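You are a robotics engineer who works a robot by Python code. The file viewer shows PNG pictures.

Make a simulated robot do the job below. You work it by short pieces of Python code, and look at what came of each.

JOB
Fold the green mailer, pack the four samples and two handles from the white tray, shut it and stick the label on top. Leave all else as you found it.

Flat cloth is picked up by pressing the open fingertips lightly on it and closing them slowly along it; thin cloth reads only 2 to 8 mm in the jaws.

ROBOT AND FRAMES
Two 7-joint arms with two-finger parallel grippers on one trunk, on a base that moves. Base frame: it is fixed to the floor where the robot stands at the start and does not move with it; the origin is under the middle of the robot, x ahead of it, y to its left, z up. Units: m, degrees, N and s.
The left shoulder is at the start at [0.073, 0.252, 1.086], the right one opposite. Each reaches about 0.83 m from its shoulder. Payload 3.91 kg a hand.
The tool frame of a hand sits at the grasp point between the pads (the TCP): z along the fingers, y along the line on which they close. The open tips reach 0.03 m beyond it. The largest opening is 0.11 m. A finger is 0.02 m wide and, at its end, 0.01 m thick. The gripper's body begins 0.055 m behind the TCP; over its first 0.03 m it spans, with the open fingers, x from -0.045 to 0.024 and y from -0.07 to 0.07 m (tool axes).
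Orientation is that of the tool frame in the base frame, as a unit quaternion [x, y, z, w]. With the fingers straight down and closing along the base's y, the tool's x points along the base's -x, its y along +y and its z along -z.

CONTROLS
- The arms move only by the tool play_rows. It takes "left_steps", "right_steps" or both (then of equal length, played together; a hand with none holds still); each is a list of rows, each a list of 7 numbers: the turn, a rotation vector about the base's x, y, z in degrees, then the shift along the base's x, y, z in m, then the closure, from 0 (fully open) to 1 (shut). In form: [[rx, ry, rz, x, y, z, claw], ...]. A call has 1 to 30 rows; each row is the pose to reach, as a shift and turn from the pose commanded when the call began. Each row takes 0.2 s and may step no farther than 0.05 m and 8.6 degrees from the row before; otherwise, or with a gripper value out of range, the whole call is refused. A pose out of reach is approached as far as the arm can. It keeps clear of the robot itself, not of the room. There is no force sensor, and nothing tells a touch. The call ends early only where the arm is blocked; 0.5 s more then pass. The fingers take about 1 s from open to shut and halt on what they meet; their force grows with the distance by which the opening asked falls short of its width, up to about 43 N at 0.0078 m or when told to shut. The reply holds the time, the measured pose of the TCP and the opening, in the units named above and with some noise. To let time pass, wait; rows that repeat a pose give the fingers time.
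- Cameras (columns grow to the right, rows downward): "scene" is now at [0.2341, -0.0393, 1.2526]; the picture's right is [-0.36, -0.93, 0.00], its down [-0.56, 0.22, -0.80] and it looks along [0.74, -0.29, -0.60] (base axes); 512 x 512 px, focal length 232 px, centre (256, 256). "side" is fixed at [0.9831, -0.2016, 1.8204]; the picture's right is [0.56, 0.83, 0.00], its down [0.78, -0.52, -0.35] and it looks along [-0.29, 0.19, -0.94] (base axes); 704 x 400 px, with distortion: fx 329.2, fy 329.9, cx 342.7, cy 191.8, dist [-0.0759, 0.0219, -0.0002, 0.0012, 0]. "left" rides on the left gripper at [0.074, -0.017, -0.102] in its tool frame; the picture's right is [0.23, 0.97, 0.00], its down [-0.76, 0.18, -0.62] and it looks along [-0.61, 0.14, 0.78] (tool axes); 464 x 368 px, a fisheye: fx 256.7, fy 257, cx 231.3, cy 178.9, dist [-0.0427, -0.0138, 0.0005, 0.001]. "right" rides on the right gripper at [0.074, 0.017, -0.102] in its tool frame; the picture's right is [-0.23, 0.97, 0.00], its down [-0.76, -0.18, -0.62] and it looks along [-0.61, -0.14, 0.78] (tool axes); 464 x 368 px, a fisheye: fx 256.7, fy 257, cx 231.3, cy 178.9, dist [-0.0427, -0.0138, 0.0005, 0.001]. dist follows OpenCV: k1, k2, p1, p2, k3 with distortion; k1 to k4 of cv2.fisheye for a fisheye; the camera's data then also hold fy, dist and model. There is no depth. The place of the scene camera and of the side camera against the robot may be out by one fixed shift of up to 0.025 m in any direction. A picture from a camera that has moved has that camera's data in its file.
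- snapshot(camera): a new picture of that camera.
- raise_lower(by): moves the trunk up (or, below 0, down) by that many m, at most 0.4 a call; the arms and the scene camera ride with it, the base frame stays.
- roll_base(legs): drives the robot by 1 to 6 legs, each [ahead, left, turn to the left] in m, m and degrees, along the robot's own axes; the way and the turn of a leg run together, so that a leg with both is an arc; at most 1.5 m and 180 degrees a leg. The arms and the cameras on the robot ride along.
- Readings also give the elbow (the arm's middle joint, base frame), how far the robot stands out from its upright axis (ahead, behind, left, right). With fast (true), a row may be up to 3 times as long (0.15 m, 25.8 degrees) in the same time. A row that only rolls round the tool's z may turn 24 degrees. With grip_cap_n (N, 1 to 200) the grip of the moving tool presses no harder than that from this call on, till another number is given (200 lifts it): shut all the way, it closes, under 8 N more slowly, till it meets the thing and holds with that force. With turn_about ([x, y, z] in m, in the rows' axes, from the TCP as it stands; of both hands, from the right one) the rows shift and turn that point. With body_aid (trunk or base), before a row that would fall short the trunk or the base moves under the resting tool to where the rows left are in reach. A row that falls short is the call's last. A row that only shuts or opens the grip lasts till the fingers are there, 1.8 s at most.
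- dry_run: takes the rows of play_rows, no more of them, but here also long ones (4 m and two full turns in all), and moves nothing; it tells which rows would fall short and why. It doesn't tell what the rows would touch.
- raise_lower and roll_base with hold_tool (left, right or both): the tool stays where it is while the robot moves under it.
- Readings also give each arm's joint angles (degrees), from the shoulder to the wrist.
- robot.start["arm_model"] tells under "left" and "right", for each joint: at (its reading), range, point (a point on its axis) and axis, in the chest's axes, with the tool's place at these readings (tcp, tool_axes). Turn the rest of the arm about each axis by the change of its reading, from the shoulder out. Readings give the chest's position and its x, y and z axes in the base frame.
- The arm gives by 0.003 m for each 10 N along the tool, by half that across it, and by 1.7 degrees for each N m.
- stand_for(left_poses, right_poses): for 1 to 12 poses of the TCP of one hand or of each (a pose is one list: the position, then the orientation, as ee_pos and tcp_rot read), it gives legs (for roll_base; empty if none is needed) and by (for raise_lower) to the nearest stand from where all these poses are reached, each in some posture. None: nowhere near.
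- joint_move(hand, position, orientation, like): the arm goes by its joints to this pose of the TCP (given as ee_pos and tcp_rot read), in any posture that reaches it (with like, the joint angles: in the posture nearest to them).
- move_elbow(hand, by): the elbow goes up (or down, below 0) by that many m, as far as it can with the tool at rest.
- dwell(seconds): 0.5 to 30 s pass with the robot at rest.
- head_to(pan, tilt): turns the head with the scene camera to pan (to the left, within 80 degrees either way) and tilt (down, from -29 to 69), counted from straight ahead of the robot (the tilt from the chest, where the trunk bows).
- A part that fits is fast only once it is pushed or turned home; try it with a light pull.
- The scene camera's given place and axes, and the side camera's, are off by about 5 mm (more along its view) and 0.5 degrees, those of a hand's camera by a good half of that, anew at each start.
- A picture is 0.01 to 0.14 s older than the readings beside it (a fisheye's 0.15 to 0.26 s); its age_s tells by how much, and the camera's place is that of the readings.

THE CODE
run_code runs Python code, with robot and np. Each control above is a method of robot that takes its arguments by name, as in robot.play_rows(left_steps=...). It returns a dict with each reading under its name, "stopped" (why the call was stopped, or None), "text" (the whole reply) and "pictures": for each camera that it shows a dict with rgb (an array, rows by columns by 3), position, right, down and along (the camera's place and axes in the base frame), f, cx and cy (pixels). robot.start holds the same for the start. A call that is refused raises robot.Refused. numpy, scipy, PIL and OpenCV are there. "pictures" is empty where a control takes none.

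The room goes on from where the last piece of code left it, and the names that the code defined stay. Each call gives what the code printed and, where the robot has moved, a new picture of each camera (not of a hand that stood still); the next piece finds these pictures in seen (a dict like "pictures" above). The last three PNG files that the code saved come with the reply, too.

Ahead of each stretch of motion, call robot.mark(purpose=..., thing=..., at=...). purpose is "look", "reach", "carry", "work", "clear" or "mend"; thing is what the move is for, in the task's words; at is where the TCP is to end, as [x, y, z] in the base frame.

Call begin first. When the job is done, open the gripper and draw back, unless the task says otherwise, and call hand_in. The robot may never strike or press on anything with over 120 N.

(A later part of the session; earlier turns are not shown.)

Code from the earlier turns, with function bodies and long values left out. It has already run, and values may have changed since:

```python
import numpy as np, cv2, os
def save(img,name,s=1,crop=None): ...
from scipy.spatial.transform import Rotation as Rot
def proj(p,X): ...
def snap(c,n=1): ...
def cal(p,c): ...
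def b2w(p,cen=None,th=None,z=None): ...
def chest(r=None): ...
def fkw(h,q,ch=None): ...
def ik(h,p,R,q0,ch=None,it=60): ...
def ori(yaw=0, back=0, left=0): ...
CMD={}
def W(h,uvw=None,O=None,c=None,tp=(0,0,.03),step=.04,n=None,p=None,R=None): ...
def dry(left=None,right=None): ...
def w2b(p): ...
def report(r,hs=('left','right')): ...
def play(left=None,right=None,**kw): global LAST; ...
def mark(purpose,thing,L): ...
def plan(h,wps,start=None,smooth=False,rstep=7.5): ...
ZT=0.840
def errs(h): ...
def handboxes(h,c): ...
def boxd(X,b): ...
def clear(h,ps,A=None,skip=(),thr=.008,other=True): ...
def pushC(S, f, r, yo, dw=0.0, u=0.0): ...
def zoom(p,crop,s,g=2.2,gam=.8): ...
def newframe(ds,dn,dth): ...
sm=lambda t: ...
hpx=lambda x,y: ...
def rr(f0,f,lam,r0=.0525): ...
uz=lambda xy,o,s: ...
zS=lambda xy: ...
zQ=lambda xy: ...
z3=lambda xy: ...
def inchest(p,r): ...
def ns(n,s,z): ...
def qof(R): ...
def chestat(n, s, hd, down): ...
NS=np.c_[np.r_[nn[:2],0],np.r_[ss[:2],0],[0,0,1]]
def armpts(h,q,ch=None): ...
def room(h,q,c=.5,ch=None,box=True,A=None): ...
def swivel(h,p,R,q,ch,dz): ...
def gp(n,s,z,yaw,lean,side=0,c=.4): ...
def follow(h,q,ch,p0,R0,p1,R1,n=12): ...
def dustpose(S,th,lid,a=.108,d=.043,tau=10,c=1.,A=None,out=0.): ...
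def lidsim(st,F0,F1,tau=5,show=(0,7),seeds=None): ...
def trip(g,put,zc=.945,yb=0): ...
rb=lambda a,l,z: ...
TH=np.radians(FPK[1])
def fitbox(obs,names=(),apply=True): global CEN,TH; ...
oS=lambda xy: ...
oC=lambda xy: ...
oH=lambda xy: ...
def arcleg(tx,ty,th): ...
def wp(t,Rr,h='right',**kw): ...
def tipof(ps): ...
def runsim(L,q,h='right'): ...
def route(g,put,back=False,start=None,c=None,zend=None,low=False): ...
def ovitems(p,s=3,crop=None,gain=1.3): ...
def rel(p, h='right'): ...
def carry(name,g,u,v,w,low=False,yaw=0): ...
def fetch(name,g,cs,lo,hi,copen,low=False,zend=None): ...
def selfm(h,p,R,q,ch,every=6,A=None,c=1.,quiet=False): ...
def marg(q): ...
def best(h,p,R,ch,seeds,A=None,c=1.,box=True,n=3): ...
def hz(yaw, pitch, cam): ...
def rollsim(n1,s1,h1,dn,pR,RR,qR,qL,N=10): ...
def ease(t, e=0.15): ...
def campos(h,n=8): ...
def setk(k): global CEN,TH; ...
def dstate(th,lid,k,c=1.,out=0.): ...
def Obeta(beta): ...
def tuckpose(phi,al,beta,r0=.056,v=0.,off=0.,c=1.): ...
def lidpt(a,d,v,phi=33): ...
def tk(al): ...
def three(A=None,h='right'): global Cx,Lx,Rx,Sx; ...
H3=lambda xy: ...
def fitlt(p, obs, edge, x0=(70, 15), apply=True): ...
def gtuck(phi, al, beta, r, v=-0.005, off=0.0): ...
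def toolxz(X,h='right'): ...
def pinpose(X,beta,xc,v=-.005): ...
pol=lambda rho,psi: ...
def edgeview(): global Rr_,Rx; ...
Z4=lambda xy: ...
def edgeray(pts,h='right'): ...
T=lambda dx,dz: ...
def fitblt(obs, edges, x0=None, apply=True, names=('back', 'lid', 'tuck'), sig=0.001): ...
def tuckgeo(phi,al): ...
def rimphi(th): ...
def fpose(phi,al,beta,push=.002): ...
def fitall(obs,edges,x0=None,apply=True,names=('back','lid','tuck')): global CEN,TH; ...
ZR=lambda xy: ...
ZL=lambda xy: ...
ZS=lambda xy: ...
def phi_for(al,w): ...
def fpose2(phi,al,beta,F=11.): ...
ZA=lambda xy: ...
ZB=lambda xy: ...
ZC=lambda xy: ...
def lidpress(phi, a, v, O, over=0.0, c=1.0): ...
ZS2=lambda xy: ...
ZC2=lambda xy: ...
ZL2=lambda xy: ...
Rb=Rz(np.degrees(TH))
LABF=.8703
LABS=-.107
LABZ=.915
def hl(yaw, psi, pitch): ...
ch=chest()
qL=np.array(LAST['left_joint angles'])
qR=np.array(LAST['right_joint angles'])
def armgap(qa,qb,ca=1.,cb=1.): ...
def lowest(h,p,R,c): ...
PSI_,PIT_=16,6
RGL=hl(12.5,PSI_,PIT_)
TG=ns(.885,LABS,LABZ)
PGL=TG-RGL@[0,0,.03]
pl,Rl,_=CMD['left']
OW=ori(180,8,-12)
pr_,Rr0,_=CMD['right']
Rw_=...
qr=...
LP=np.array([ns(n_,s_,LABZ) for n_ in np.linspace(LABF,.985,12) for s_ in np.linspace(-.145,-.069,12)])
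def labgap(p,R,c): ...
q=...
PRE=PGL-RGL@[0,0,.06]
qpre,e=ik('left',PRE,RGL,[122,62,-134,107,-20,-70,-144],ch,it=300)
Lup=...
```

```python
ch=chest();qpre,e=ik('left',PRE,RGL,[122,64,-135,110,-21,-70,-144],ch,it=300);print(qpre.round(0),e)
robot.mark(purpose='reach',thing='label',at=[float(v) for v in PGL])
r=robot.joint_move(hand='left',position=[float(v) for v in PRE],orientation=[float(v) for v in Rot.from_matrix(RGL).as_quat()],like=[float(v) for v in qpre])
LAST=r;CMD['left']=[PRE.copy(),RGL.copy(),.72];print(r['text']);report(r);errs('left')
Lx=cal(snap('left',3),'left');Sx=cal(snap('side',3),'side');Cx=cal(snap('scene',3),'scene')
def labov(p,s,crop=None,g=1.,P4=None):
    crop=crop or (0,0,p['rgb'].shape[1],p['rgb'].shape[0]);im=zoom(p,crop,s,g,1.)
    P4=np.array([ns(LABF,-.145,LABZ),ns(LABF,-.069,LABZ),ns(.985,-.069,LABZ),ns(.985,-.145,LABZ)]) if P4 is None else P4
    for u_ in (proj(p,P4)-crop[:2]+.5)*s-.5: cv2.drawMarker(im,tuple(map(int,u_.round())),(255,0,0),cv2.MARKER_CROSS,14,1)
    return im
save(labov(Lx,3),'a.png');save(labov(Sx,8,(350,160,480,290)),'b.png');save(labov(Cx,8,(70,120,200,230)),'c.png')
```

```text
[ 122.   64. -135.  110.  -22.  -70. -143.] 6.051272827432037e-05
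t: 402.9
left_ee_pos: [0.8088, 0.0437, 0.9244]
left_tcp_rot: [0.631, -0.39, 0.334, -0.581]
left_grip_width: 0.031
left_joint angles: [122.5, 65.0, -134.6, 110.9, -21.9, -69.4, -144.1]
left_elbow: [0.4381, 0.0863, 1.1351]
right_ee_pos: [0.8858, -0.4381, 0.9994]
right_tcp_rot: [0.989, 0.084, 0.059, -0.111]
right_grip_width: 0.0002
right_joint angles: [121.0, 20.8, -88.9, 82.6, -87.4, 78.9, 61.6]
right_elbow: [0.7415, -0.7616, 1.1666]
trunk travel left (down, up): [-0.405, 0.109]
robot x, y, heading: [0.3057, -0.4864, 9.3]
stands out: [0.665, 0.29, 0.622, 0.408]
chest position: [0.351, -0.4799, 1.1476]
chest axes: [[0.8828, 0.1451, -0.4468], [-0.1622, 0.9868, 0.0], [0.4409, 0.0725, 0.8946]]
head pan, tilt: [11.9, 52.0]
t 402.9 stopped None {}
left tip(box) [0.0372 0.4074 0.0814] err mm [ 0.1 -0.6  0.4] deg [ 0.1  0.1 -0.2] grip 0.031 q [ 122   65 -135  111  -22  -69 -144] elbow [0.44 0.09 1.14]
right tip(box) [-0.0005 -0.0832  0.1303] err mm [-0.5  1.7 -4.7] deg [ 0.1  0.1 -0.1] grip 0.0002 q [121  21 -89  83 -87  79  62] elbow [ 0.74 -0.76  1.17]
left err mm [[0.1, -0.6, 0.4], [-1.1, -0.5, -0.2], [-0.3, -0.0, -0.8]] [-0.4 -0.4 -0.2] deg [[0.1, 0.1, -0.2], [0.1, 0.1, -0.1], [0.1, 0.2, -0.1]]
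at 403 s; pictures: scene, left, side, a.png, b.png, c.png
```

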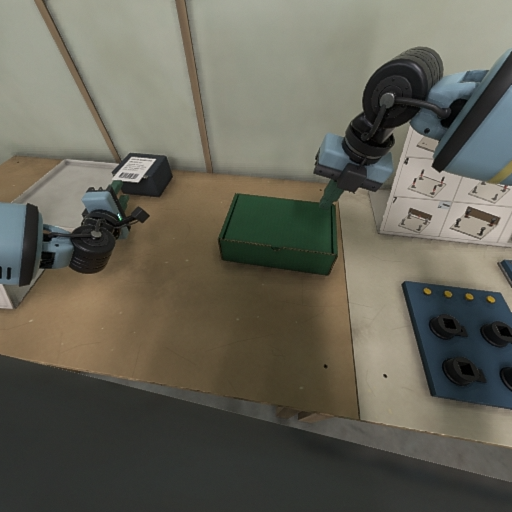

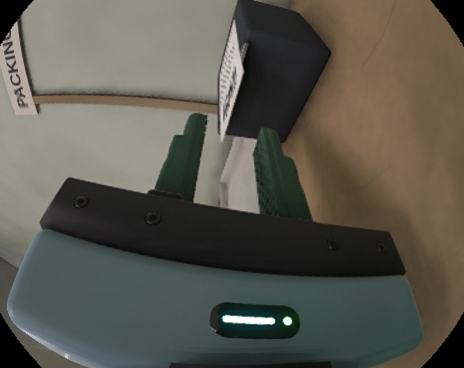

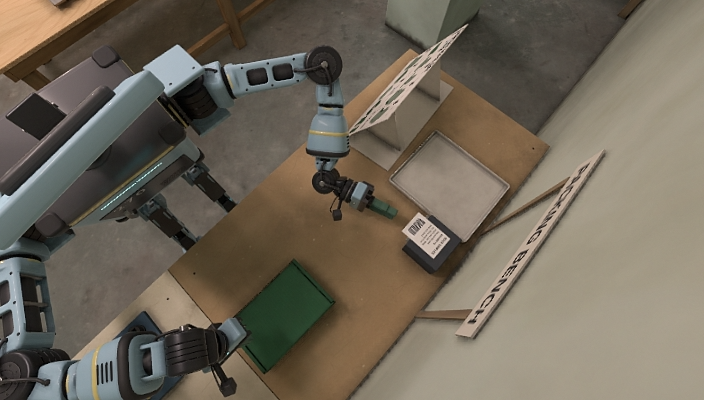

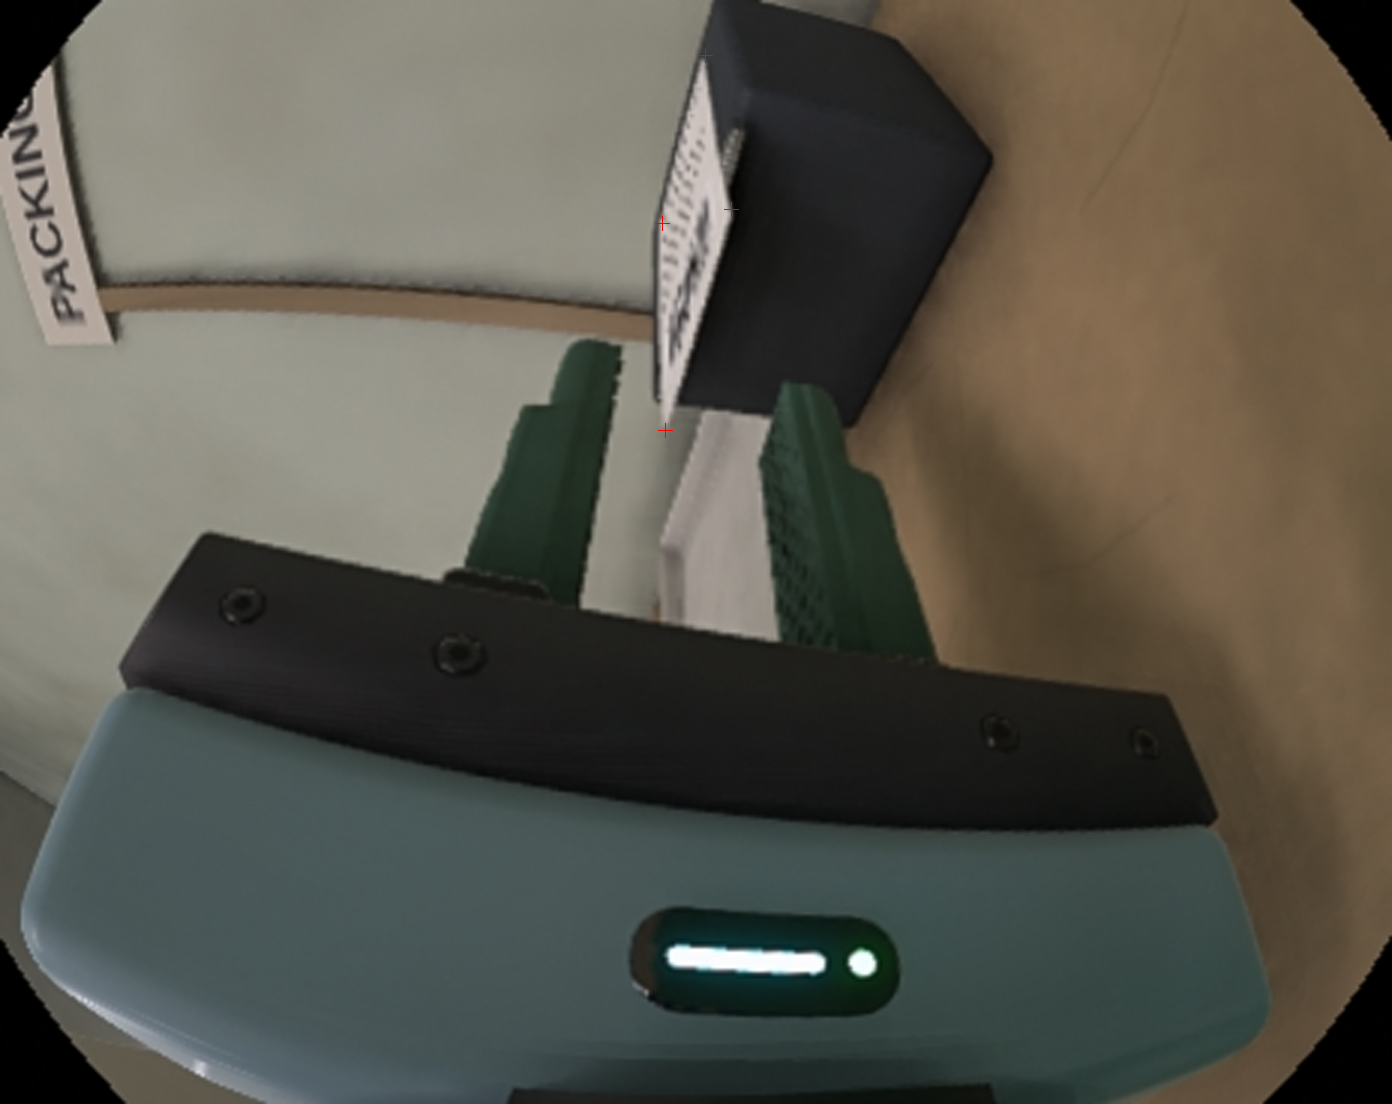

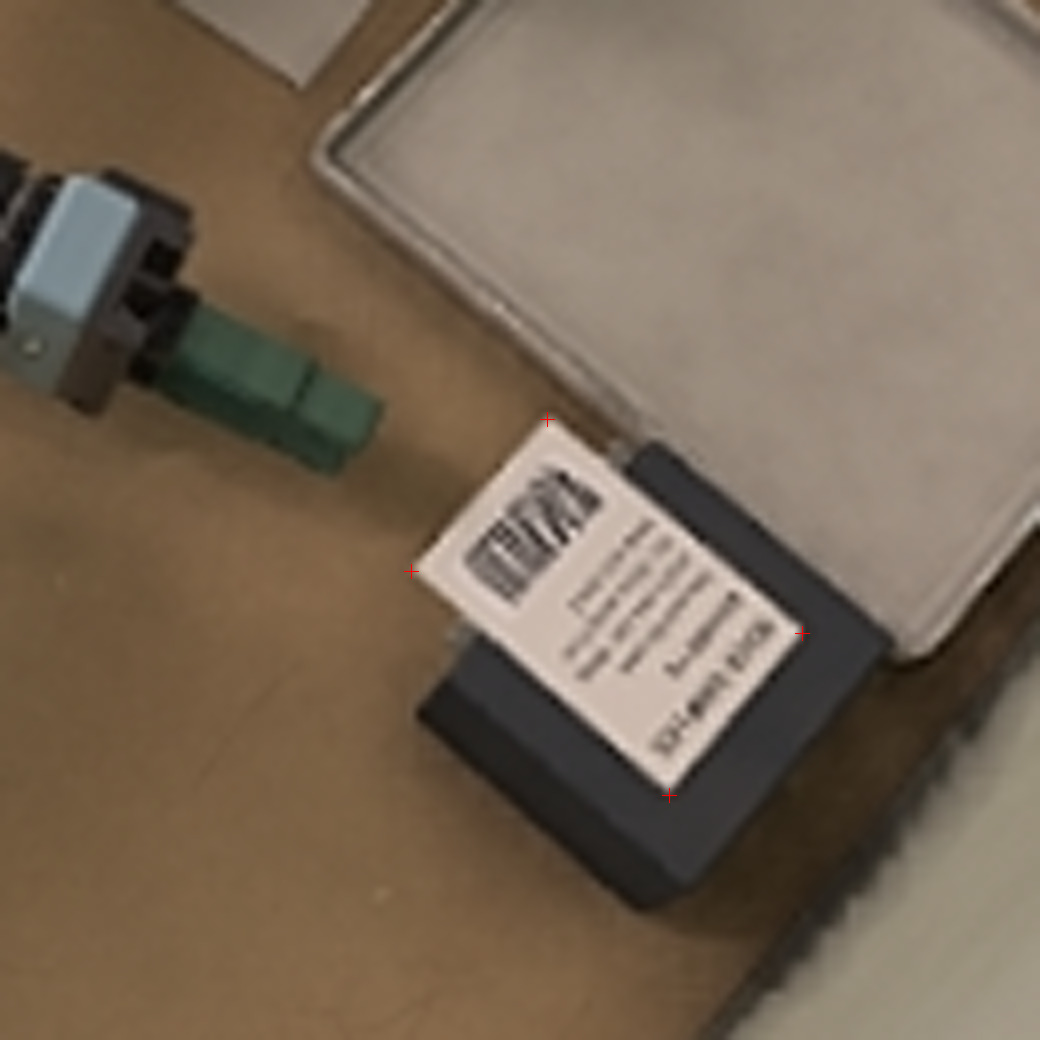

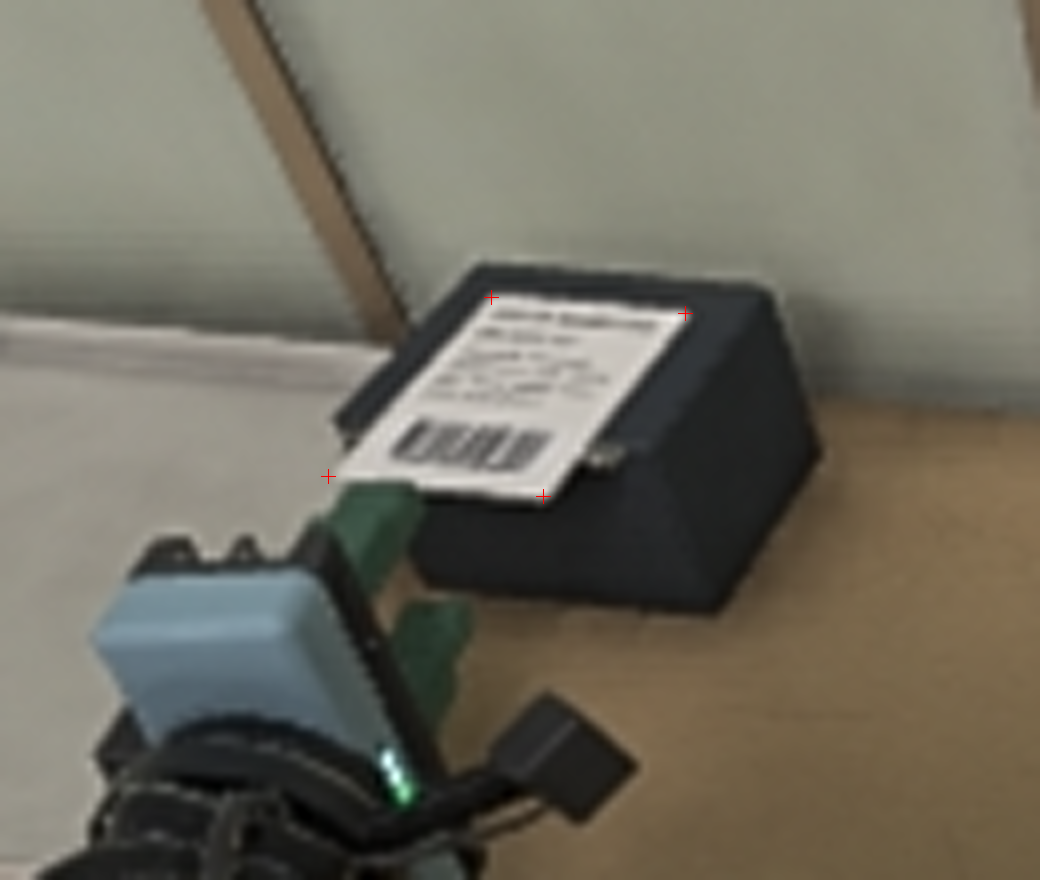

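```python
RG2=hl(12.5,PSI_,3);TG=ns(.8865,LABS,LABZ+.0003)
Lg_=plan('left',[wp(TG-RG2@[0,0,.012],RG2,'left',c=.78,n=4),wp(TG,RG2,'left',c=.82,n=2)],smooth=1)
Lg_+= [[Lg_[-1][0],RG2,1.]]
q=np.array(LAST['left_joint angles'])
for p_,R_,c_ in Lg_:q,e=ik('left',p_,R_,q,ch)
print(q.round(0),room('left',q,.82),min(lowest('left',Lg_[-1][0],RG2,.82).values()))
X_,r_,_,_=armpts('left',q,ch);print('forearm over bench',(X_[:,2]-r_).min()-ZT)
mark('reach','label',Lg_);r=play(Lg_);errs('left')
Lx=cal(snap('left',3),'left');Sx=cal(snap('side',3),'side');Cx=cal(snap('scene',3),'scene')
save(labov(Lx,3),'a.png');save(labov(Sx,8,(350,160,480,290)),'b.png');save(labov(Cx,8,(70,120,200,230)),'c.png')
```

```text
[ 118.   57. -133.   95.  -23.  -64. -136.] {'sheet': 0.044, 'wall': 0.162, 'disp': 0.006, 'torso': 0.221, 'lid': 0.201} 0.016
forearm over bench 0.03650004135337459
t 405.0 stopped None {"left joints allow a turn about the tool's z of": [40.0, -360.0]}
left tip(box) [0.0963 0.4262 0.0759] err mm [ 0.9 -0.3  0.6] deg [ 0.1  0.1 -0. ] grip 0.0005 q [ 114   60 -126   96  -24  -63 -140] elbow [0.47 0.07 1.12]
right tip(box) [-0.0007 -0.0832  0.1304] err mm [-0.7  1.8 -4.6] deg [ 0.1  0.1 -0.1] grip 0.0002 q [121  21 -89  83 -87  79  62] elbow [ 0.74 -0.76  1.17]
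left err mm [[0.9, -0.3, 0.6], [-0.2, 1.2, 1.7], [0.1, -1.0, 0.3]] [ 0.3 -0.   0.9] deg [[0.1, 0.1, -0.0], [0.1, 0.1, 0.0], [-0.0, 0.1, -0.1]]
at 405 s; pictures: scene, left, side, a.png, b.png, c.png
```

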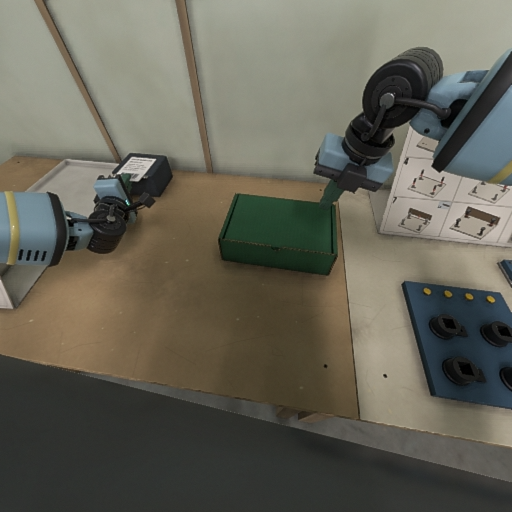

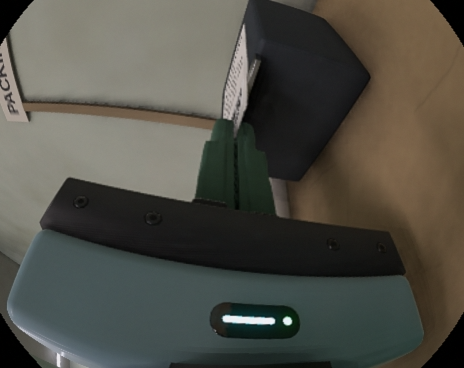

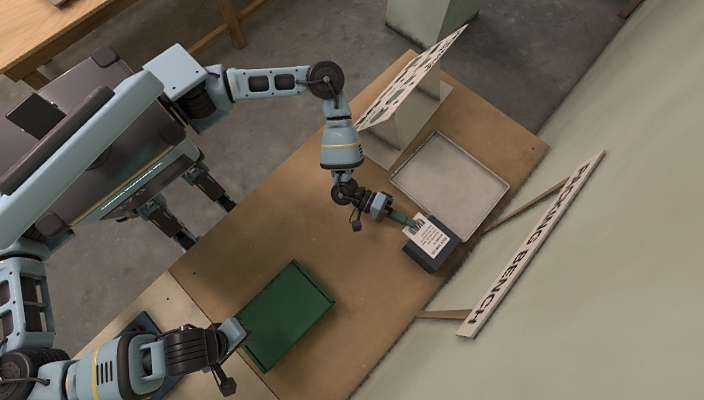

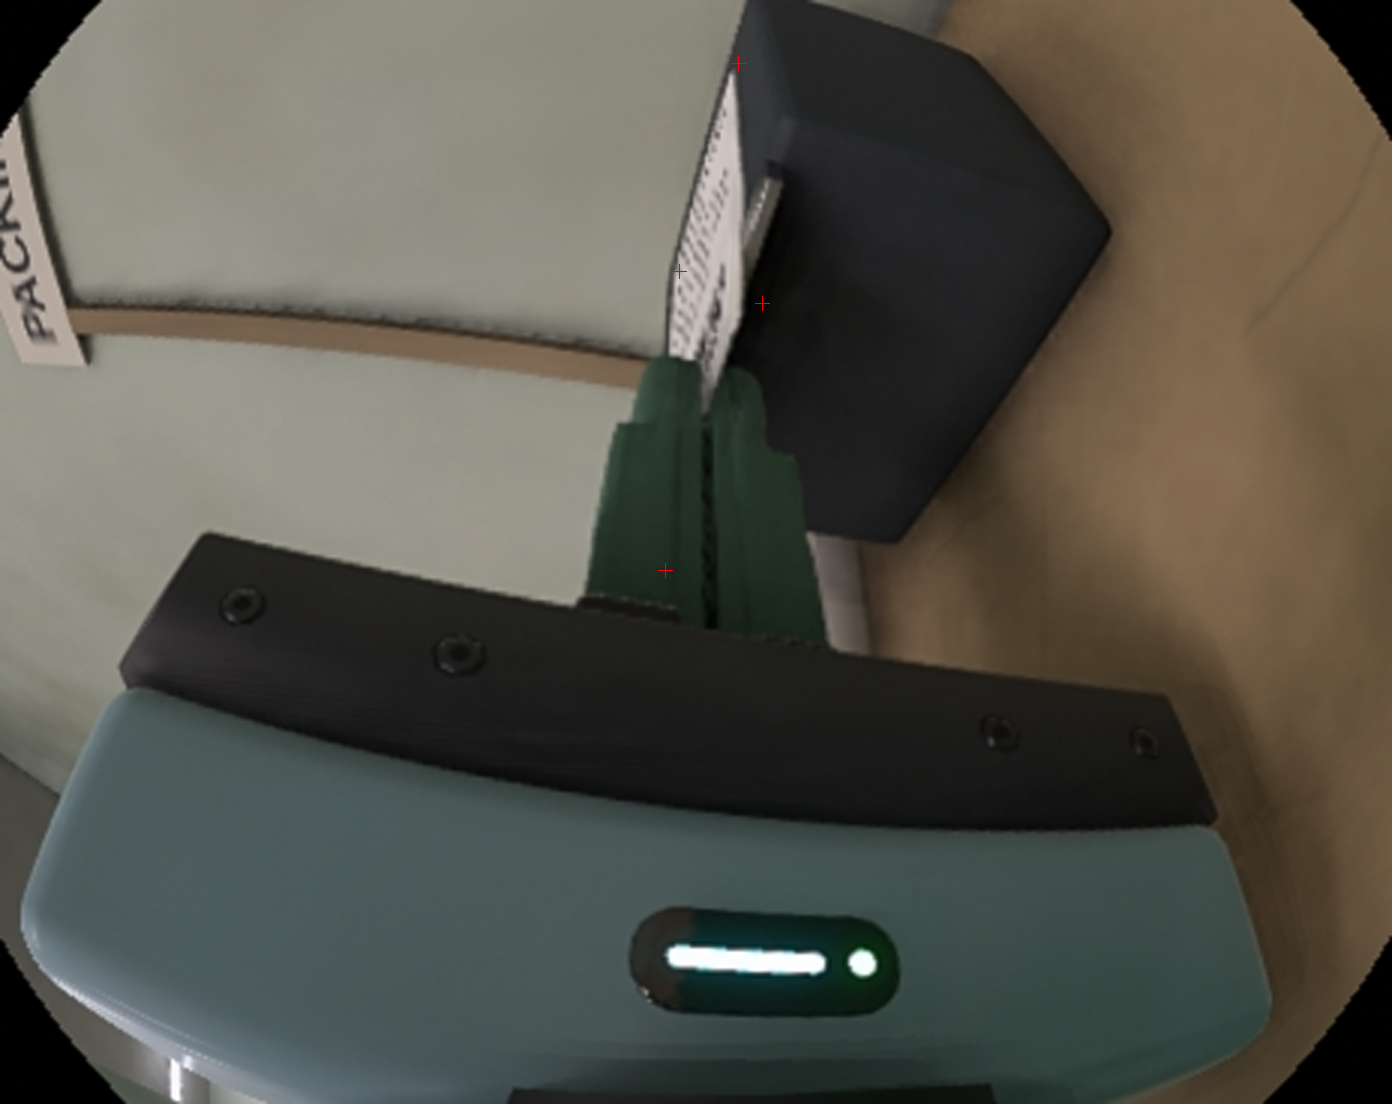

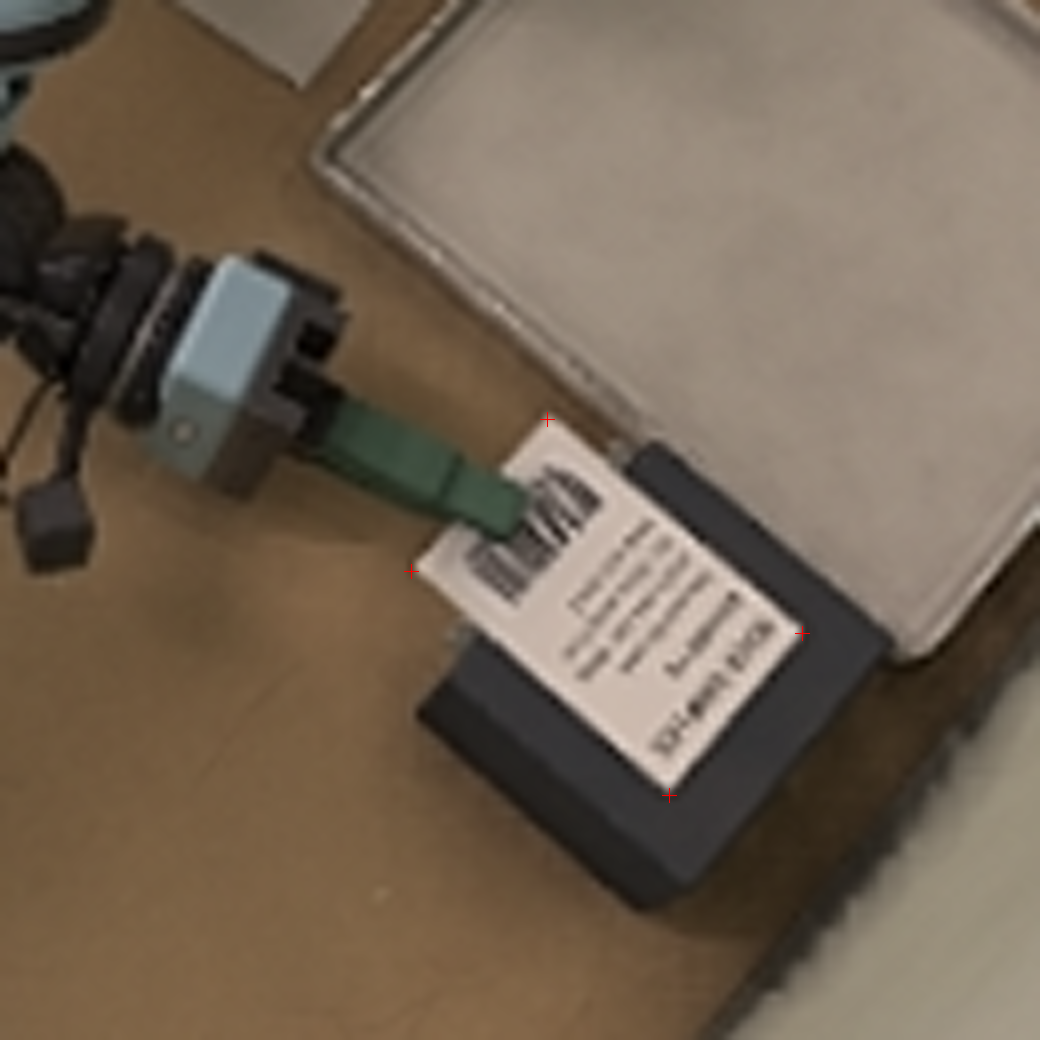

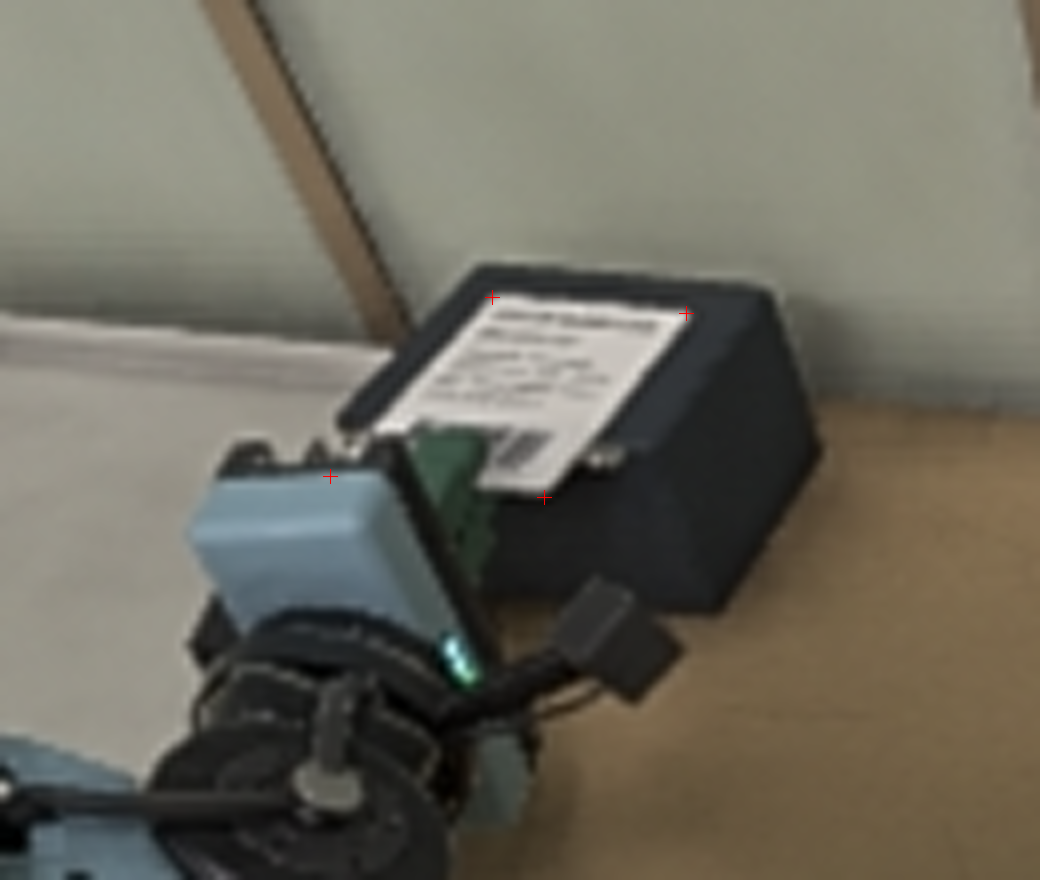

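```python
Lp1=plan('left',[wp(TG+ns(.001,0,.008),hl(12.5,PSI_,6),'left',n=2),wp(TG+ns(.004,0,.024),hl(12.5,PSI_,12),'left',n=3)],smooth=1)
mark('work','label',Lp1);r=play(Lp1);errs('left')
Lx=cal(snap('left',3),'left');Sx=cal(snap('side',3),'side');Cx=cal(snap('scene',3),'scene')
save(labov(Lx,3),'a.png');save(labov(Sx,8,(350,160,480,290)),'b.png');save(labov(Cx,8,(70,120,200,230)),'c.png')
```

```text
t 406.6 stopped None {"left joints allow a turn about the tool's z of": [30.0, -360.0]}
left tip(box) [0.0994 0.4259 0.0981] err mm [ 0.1 -0.7 -1.1] deg [-0.1  0.1  0.1] grip 0.0004 q [ 123   62 -126  100   -9  -55 -154] elbow [0.46 0.08 1.14]
right tip(box) [-0.0005 -0.0831  0.1302] err mm [-0.5  1.8 -4.8] deg [ 0.1  0.1 -0.1] grip 0.0002 q [121  21 -89  83 -87  79  62] elbow [ 0.74 -0.76  1.17]
left err mm [[0.1, -0.7, -1.1], [-0.5, 0.6, 0.7], [0.9, -0.5, -0.3]] [ 0.1 -0.2 -0.3] deg [[-0.1, 0.1, 0.1], [0.0, 0.0, 0.1], [-0.1, 0.0, 0.0]]
at 407 s; pictures: scene, left, side, a.png, b.png, c.png
```

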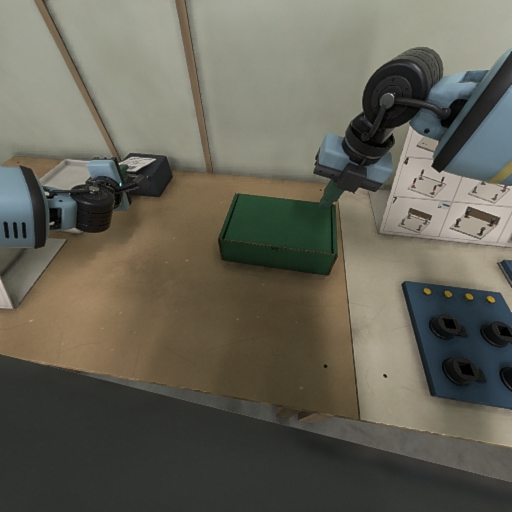

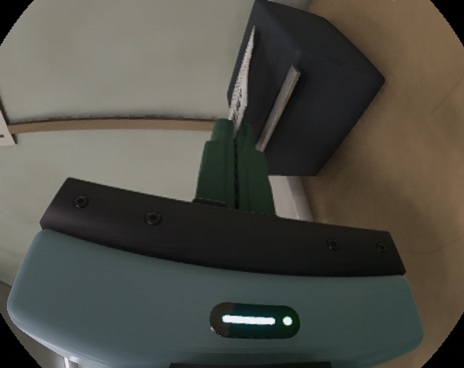

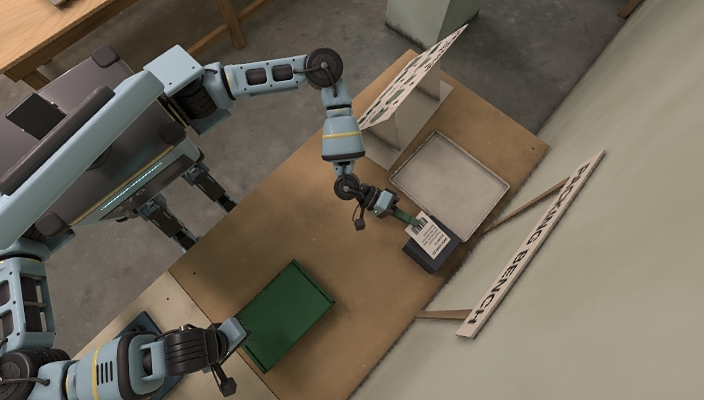

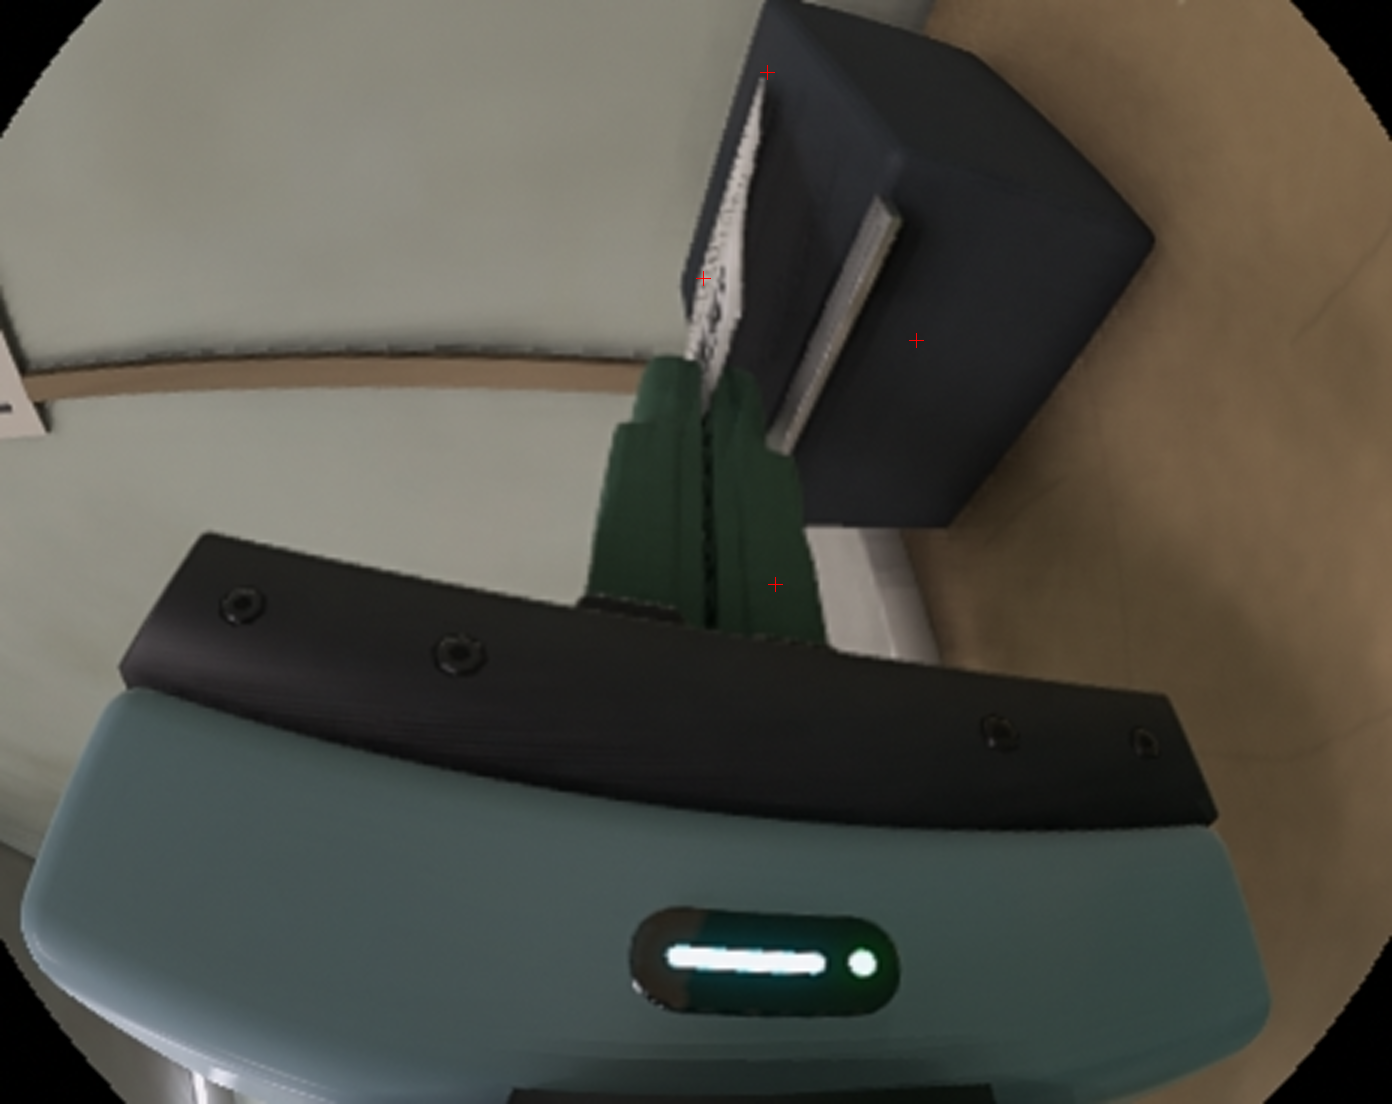

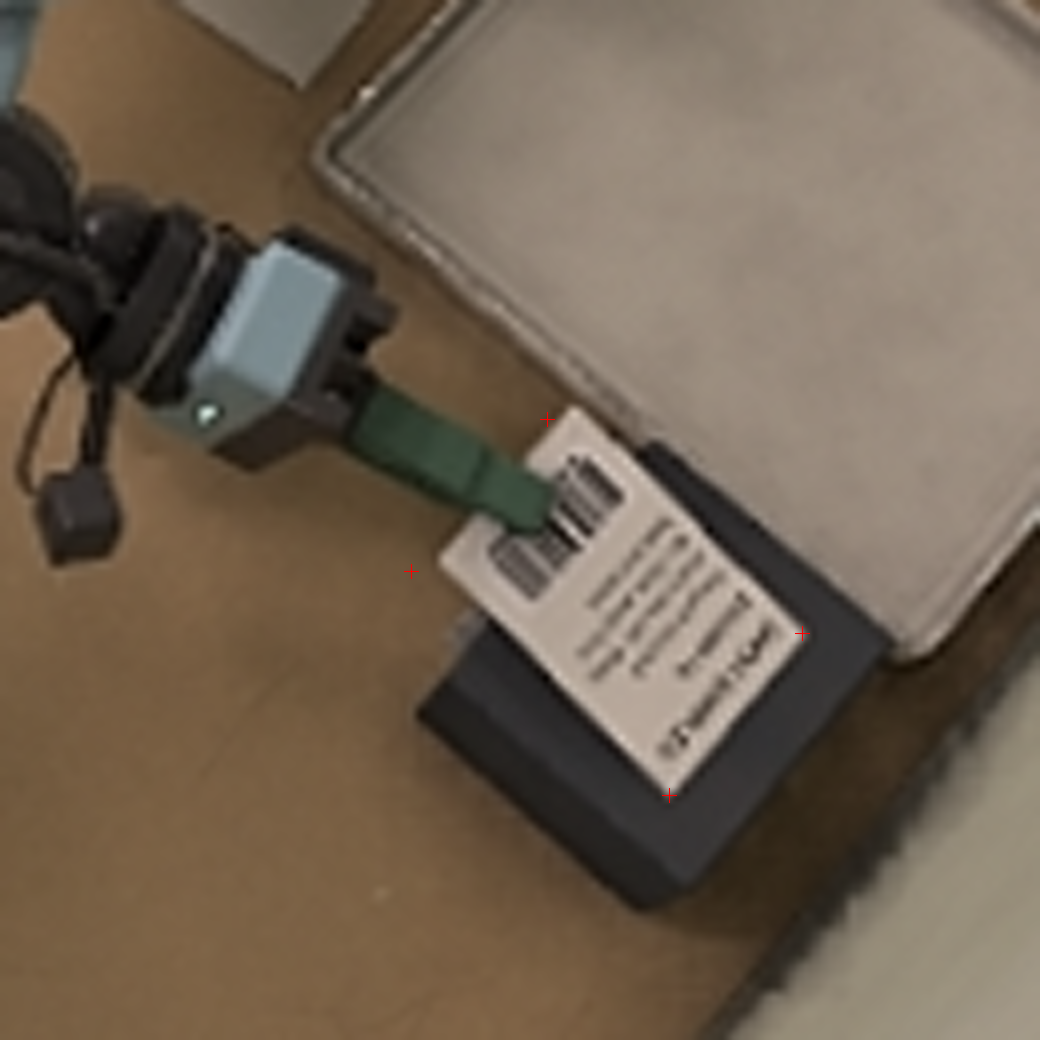

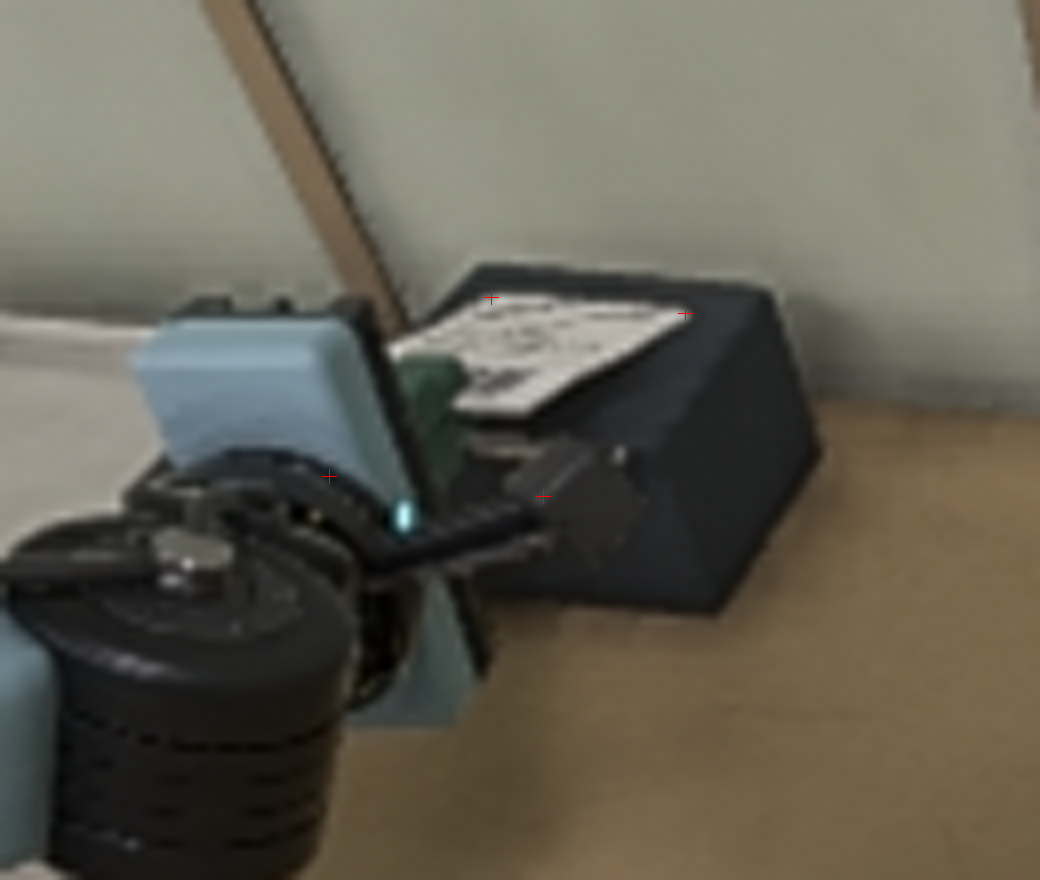

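```python
ch=chest();THD=np.degrees(TH)
T1=TG+ns(.003,-.005,.06);T2=TG+ns(-.02,-.07,.08)
RPL=hl(THD,PSI_,12);TPLc=b2w((-.040,0,.096))
Lc=plan('left',[wp(T1,hl(12.5,PSI_,12),'left',n=3),wp(T2,hl(12.5,PSI_,12),'left',n=3),wp(b2w((-.040,.05,.145)),RPL,'left',n=8),wp(b2w((-.040,0,.125)),RPL,'left',n=3),wp(TPLc,RPL,'left',n=3)],smooth=2)
q=np.array(LAST['left_joint angles']);qr=np.array(LAST['right_joint angles'])
for i,(p_,R_,c_) in enumerate(Lc):
    q,e=ik('left',p_,R_,q,ch);print(i,(tipof([p_,R_])@NS).round(3),q.round(0),round(e,4),{k:v for k,v in room('left',q,1.).items() if v<.08},armgap(q,qr),clear('left',[p_,R_,1.],thr=.012))
r_=dry(Lc)
```

```text
0 [ 0.89  -0.109  0.951] [ 125.   63. -126.  101.   -8.  -55. -156.] 0.0 {'sheet': 0.049, 'disp': 0.025} 0.318 {}
1 [ 0.889 -0.112  0.963] [ 126.   63. -126.  102.   -6.  -56. -158.] 0.0 {'sheet': 0.052, 'disp': 0.037} 0.314 {}
2 [ 0.887 -0.119  0.973] [ 127.   64. -126.  104.   -5.  -57. -159.] 0.0 {'sheet': 0.059, 'disp': 0.048} 0.305 {}
3 [ 0.881 -0.135  0.982] [ 128.   63. -125.  107.   -3.  -60. -161.] 0.0 {'sheet': 0.07, 'disp': 0.057} 0.288 {}
4 [ 0.874 -0.156  0.988] [ 129.   62. -125.  110.   -1.  -64. -162.] 0.0 {'disp': 0.065} 0.266 {}
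5 [ 0.863 -0.183  0.992] [ 129.   60. -124.  113.    0.  -69. -162.] 0.0 {'disp': 0.077} 0.239 {}
6 [ 0.85  -0.216  0.994] [ 128.   57. -124.  117.    1.  -75. -161.] 0.0 {} 0.207 {}
7 [ 0.835 -0.252  0.993] [ 127.   52. -123.  120.    3.  -82. -160.] 0.0 {} 0.173 {}
8 [ 0.819 -0.29   0.991] [ 126.   47. -121.  123.    4.  -89. -159.] 0.0 {} 0.141 {}
9 [ 0.803 -0.328  0.99 ] [ 124.   42. -120.  124.    6.  -96. -158.] 0.0 {} 0.11 {}
10 [ 0.787 -0.366  0.989] [ 123.   35. -118.  125.    8. -102. -157.] 0.0 {} 0.081 {}
11 [ 0.771 -0.403  0.988] [ 121.   29. -116.  124.   10. -108. -156.] 0.0 {} 0.065 {}
12 [ 0.756 -0.44   0.986] [ 119.   22. -114.  123.   12. -113. -155.] 0.0 {} 0.058 {}
13 [ 0.745 -0.471  0.983] [ 121.   15. -116.  121.   17. -115. -150.] 0.0001 {} 0.053 {}
14 [ 0.74  -0.494  0.978] [ 124.    9. -118.  118.   23. -115. -146.] 0.0001 {} 0.056 {}
15 [ 0.738 -0.511  0.971] [ 123.    6. -119.  115.   24. -115. -145.] 0.0 {} 0.059 {}
16 [ 0.738 -0.523  0.964] [ 122.    4. -119.  113.   24. -115. -144.] 0.0 {} 0.061 {}
17 [ 0.738 -0.528  0.955] [ 121.    3. -119.  111.   23. -115. -144.] 0.0002 {} 0.06 {}
18 [ 0.738 -0.529  0.946] [ 120.    2. -120.  110.   23. -115. -143.] 0.0002 {} 0.065 {}
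19 [ 0.738 -0.529  0.936] [ 119.    2. -121.  110.   22. -114. -143.] 0.0002 {} 0.071 {'fing+1/front': 12, 'tip+1/lid': 10, 'fing+1/lid': 11, 'fing+1/tuck': 10}
dry 20 rows: every row is in reach
at 407 s; pictures: scene, side
```

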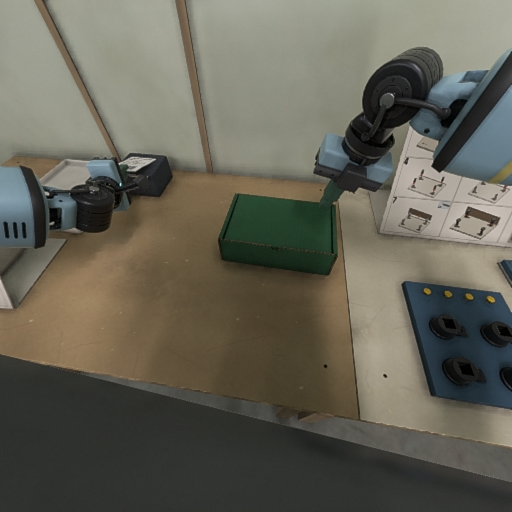

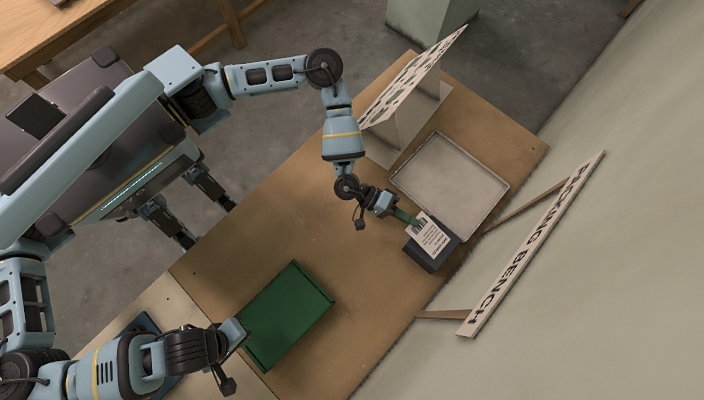

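```python
def armgap2(qa,qb,ca=1.,cb=1.):
    out=[]
    for h,q,c in(('left',qa,ca),('right',qb,cb)):
        X,r,t,R=armpts(h,q,ch);B=handboxes(h,c)
        H=np.vstack([np.array([[x,y,z] for x in b[0] for y in np.linspace(*b[1],3) for z in np.linspace(*b[2],3)]) for b in B.values()])@R.T+t
        nm_=['upper']*8+['fore']*8+[k for k in B for _ in range(18)]
        out.append((np.vstack([X,H]),np.r_[r,np.zeros(len(H))],nm_))
    D_=(np.linalg.norm(out[0][0][:,None]-out[1][0][None],axis=2)-out[0][1][:,None]-out[1][1][None]);i,j=np.unravel_index(D_.argmin(),D_.shape)
    return round(float(D_.min()),3),out[0][2][i],w2b(out[0][0][i]).round(3),out[1][2][j],w2b(out[1][0][j]).round(3)
q=np.array(LAST['left_joint angles'])
for i,(p_,R_,c_) in enumerate(Lc):
    q,e=ik('left',p_,R_,q,ch)
    if i>8: print(i,armgap2(q,qr))
print(w2b(fkw('left',q,ch)[2]).round(2));print(w2b(fkw('right',qr,ch)[2]).round(2))
```

```text
9 (0.11, 'cam', array([-0.077,  0.062,  0.209]), 'rail', array([-0.033, -0.039,  0.22 ]))
10 (0.081, 'cam', array([-0.071,  0.031,  0.203]), 'rail', array([-0.033, -0.039,  0.22 ]))
11 (0.065, 'cam', array([-0.087, -0.007,  0.202]), 'rail', array([-0.033, -0.039,  0.22 ]))
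12 (0.058, 'cam', array([-0.101, -0.044,  0.2  ]), 'cube', array([-0.065, -0.084,  0.22 ]))
13 (0.053, 'cam', array([-0.112, -0.075,  0.197]), 'cube', array([-0.065, -0.084,  0.22 ]))
14 (0.056, 'cam', array([-0.116, -0.098,  0.192]), 'cube', array([-0.065, -0.102,  0.216]))
15 (0.059, 'cam', array([-0.117, -0.115,  0.186]), 'cube', array([-0.065, -0.12 ,  0.212]))
16 (0.061, 'rail', array([-0.099, -0.038,  0.201]), 'cube', array([-0.065, -0.084,  0.22 ]))
17 (0.06, 'rail', array([-0.099, -0.043,  0.192]), 'cube', array([-0.065, -0.084,  0.22 ]))
18 (0.065, 'rail', array([-0.099, -0.044,  0.183]), 'cube', array([-0.065, -0.084,  0.22 ]))
19 (0.071, 'rail', array([-0.099, -0.044,  0.173]), 'cube', array([-0.065, -0.084,  0.22 ]))
[[-0.52  0.15  0.3 ]
 [-0.51  0.22  0.3 ]
 [-0.41  0.22  0.3 ]
 [-0.18  0.2   0.3 ]
 [-0.18  0.11  0.24]
 [-0.25 -0.06  0.14]
 [-0.2  -0.05  0.13]]
[[-0.52 -0.21  0.3 ]
 [-0.53 -0.28  0.3 ]
 [-0.43 -0.32  0.31]
 [-0.21 -0.38  0.32]
 [-0.13 -0.31  0.33]
 [-0.03 -0.13  0.34]
 [-0.02 -0.12  0.29]]
at 407 s; pictures: none, as the robot has not moved
```

```python
robot.mark(purpose='carry',thing='label',at=[float(v) for v in Lc[-1][0]])
r=play(Lc[:10]);errs('left')
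Lx=cal(snap('left',3),'left');Rx=cal(snap('right',3),'right');Sx=cal(snap('side',3),'side');Cx=cal(snap('scene',3),'scene')
save(zoom(Lx,(0,0,464,368),3,1.2,1.),'a.png');save(zoom(Sx,(250,180,470,380),6,1.2,1.),'b.png');save(zoom(Rx,(0,0,464,368),3,1.2,1.),'c.png')
```

```text
t 409.0 stopped None {"left joints allow a turn about the tool's z of": [40.0, -360.0]}
left tip(box) [0.0185 0.2046 0.1501] err mm [-0.3  1.8 -0. ] deg [-0.1  0.1 -0.1] grip 0.0004 q [ 123   42 -119  124    5  -96 -158] elbow [0.56 0.02 1.16]
right tip(box) [-0.0006 -0.0831  0.1306] err mm [-0.6  1.9 -4.4] deg [ 0.1  0.1 -0.1] grip 0.0002 q [121  21 -89  82 -88  79  62] elbow [ 0.74 -0.76  1.17]
left err mm [[-0.3, 1.8, -0.0], [-0.3, 1.8, -1.4], [0.9, 1.4, -1.2]] [ 0.1  1.6 -0.9] deg [[-0.1, 0.1, -0.1], [-0.1, 0.1, 0.0], [-0.0, 0.1, -0.1]]
at 409 s; pictures: scene, left, side, a.png, b.png, c.png
```

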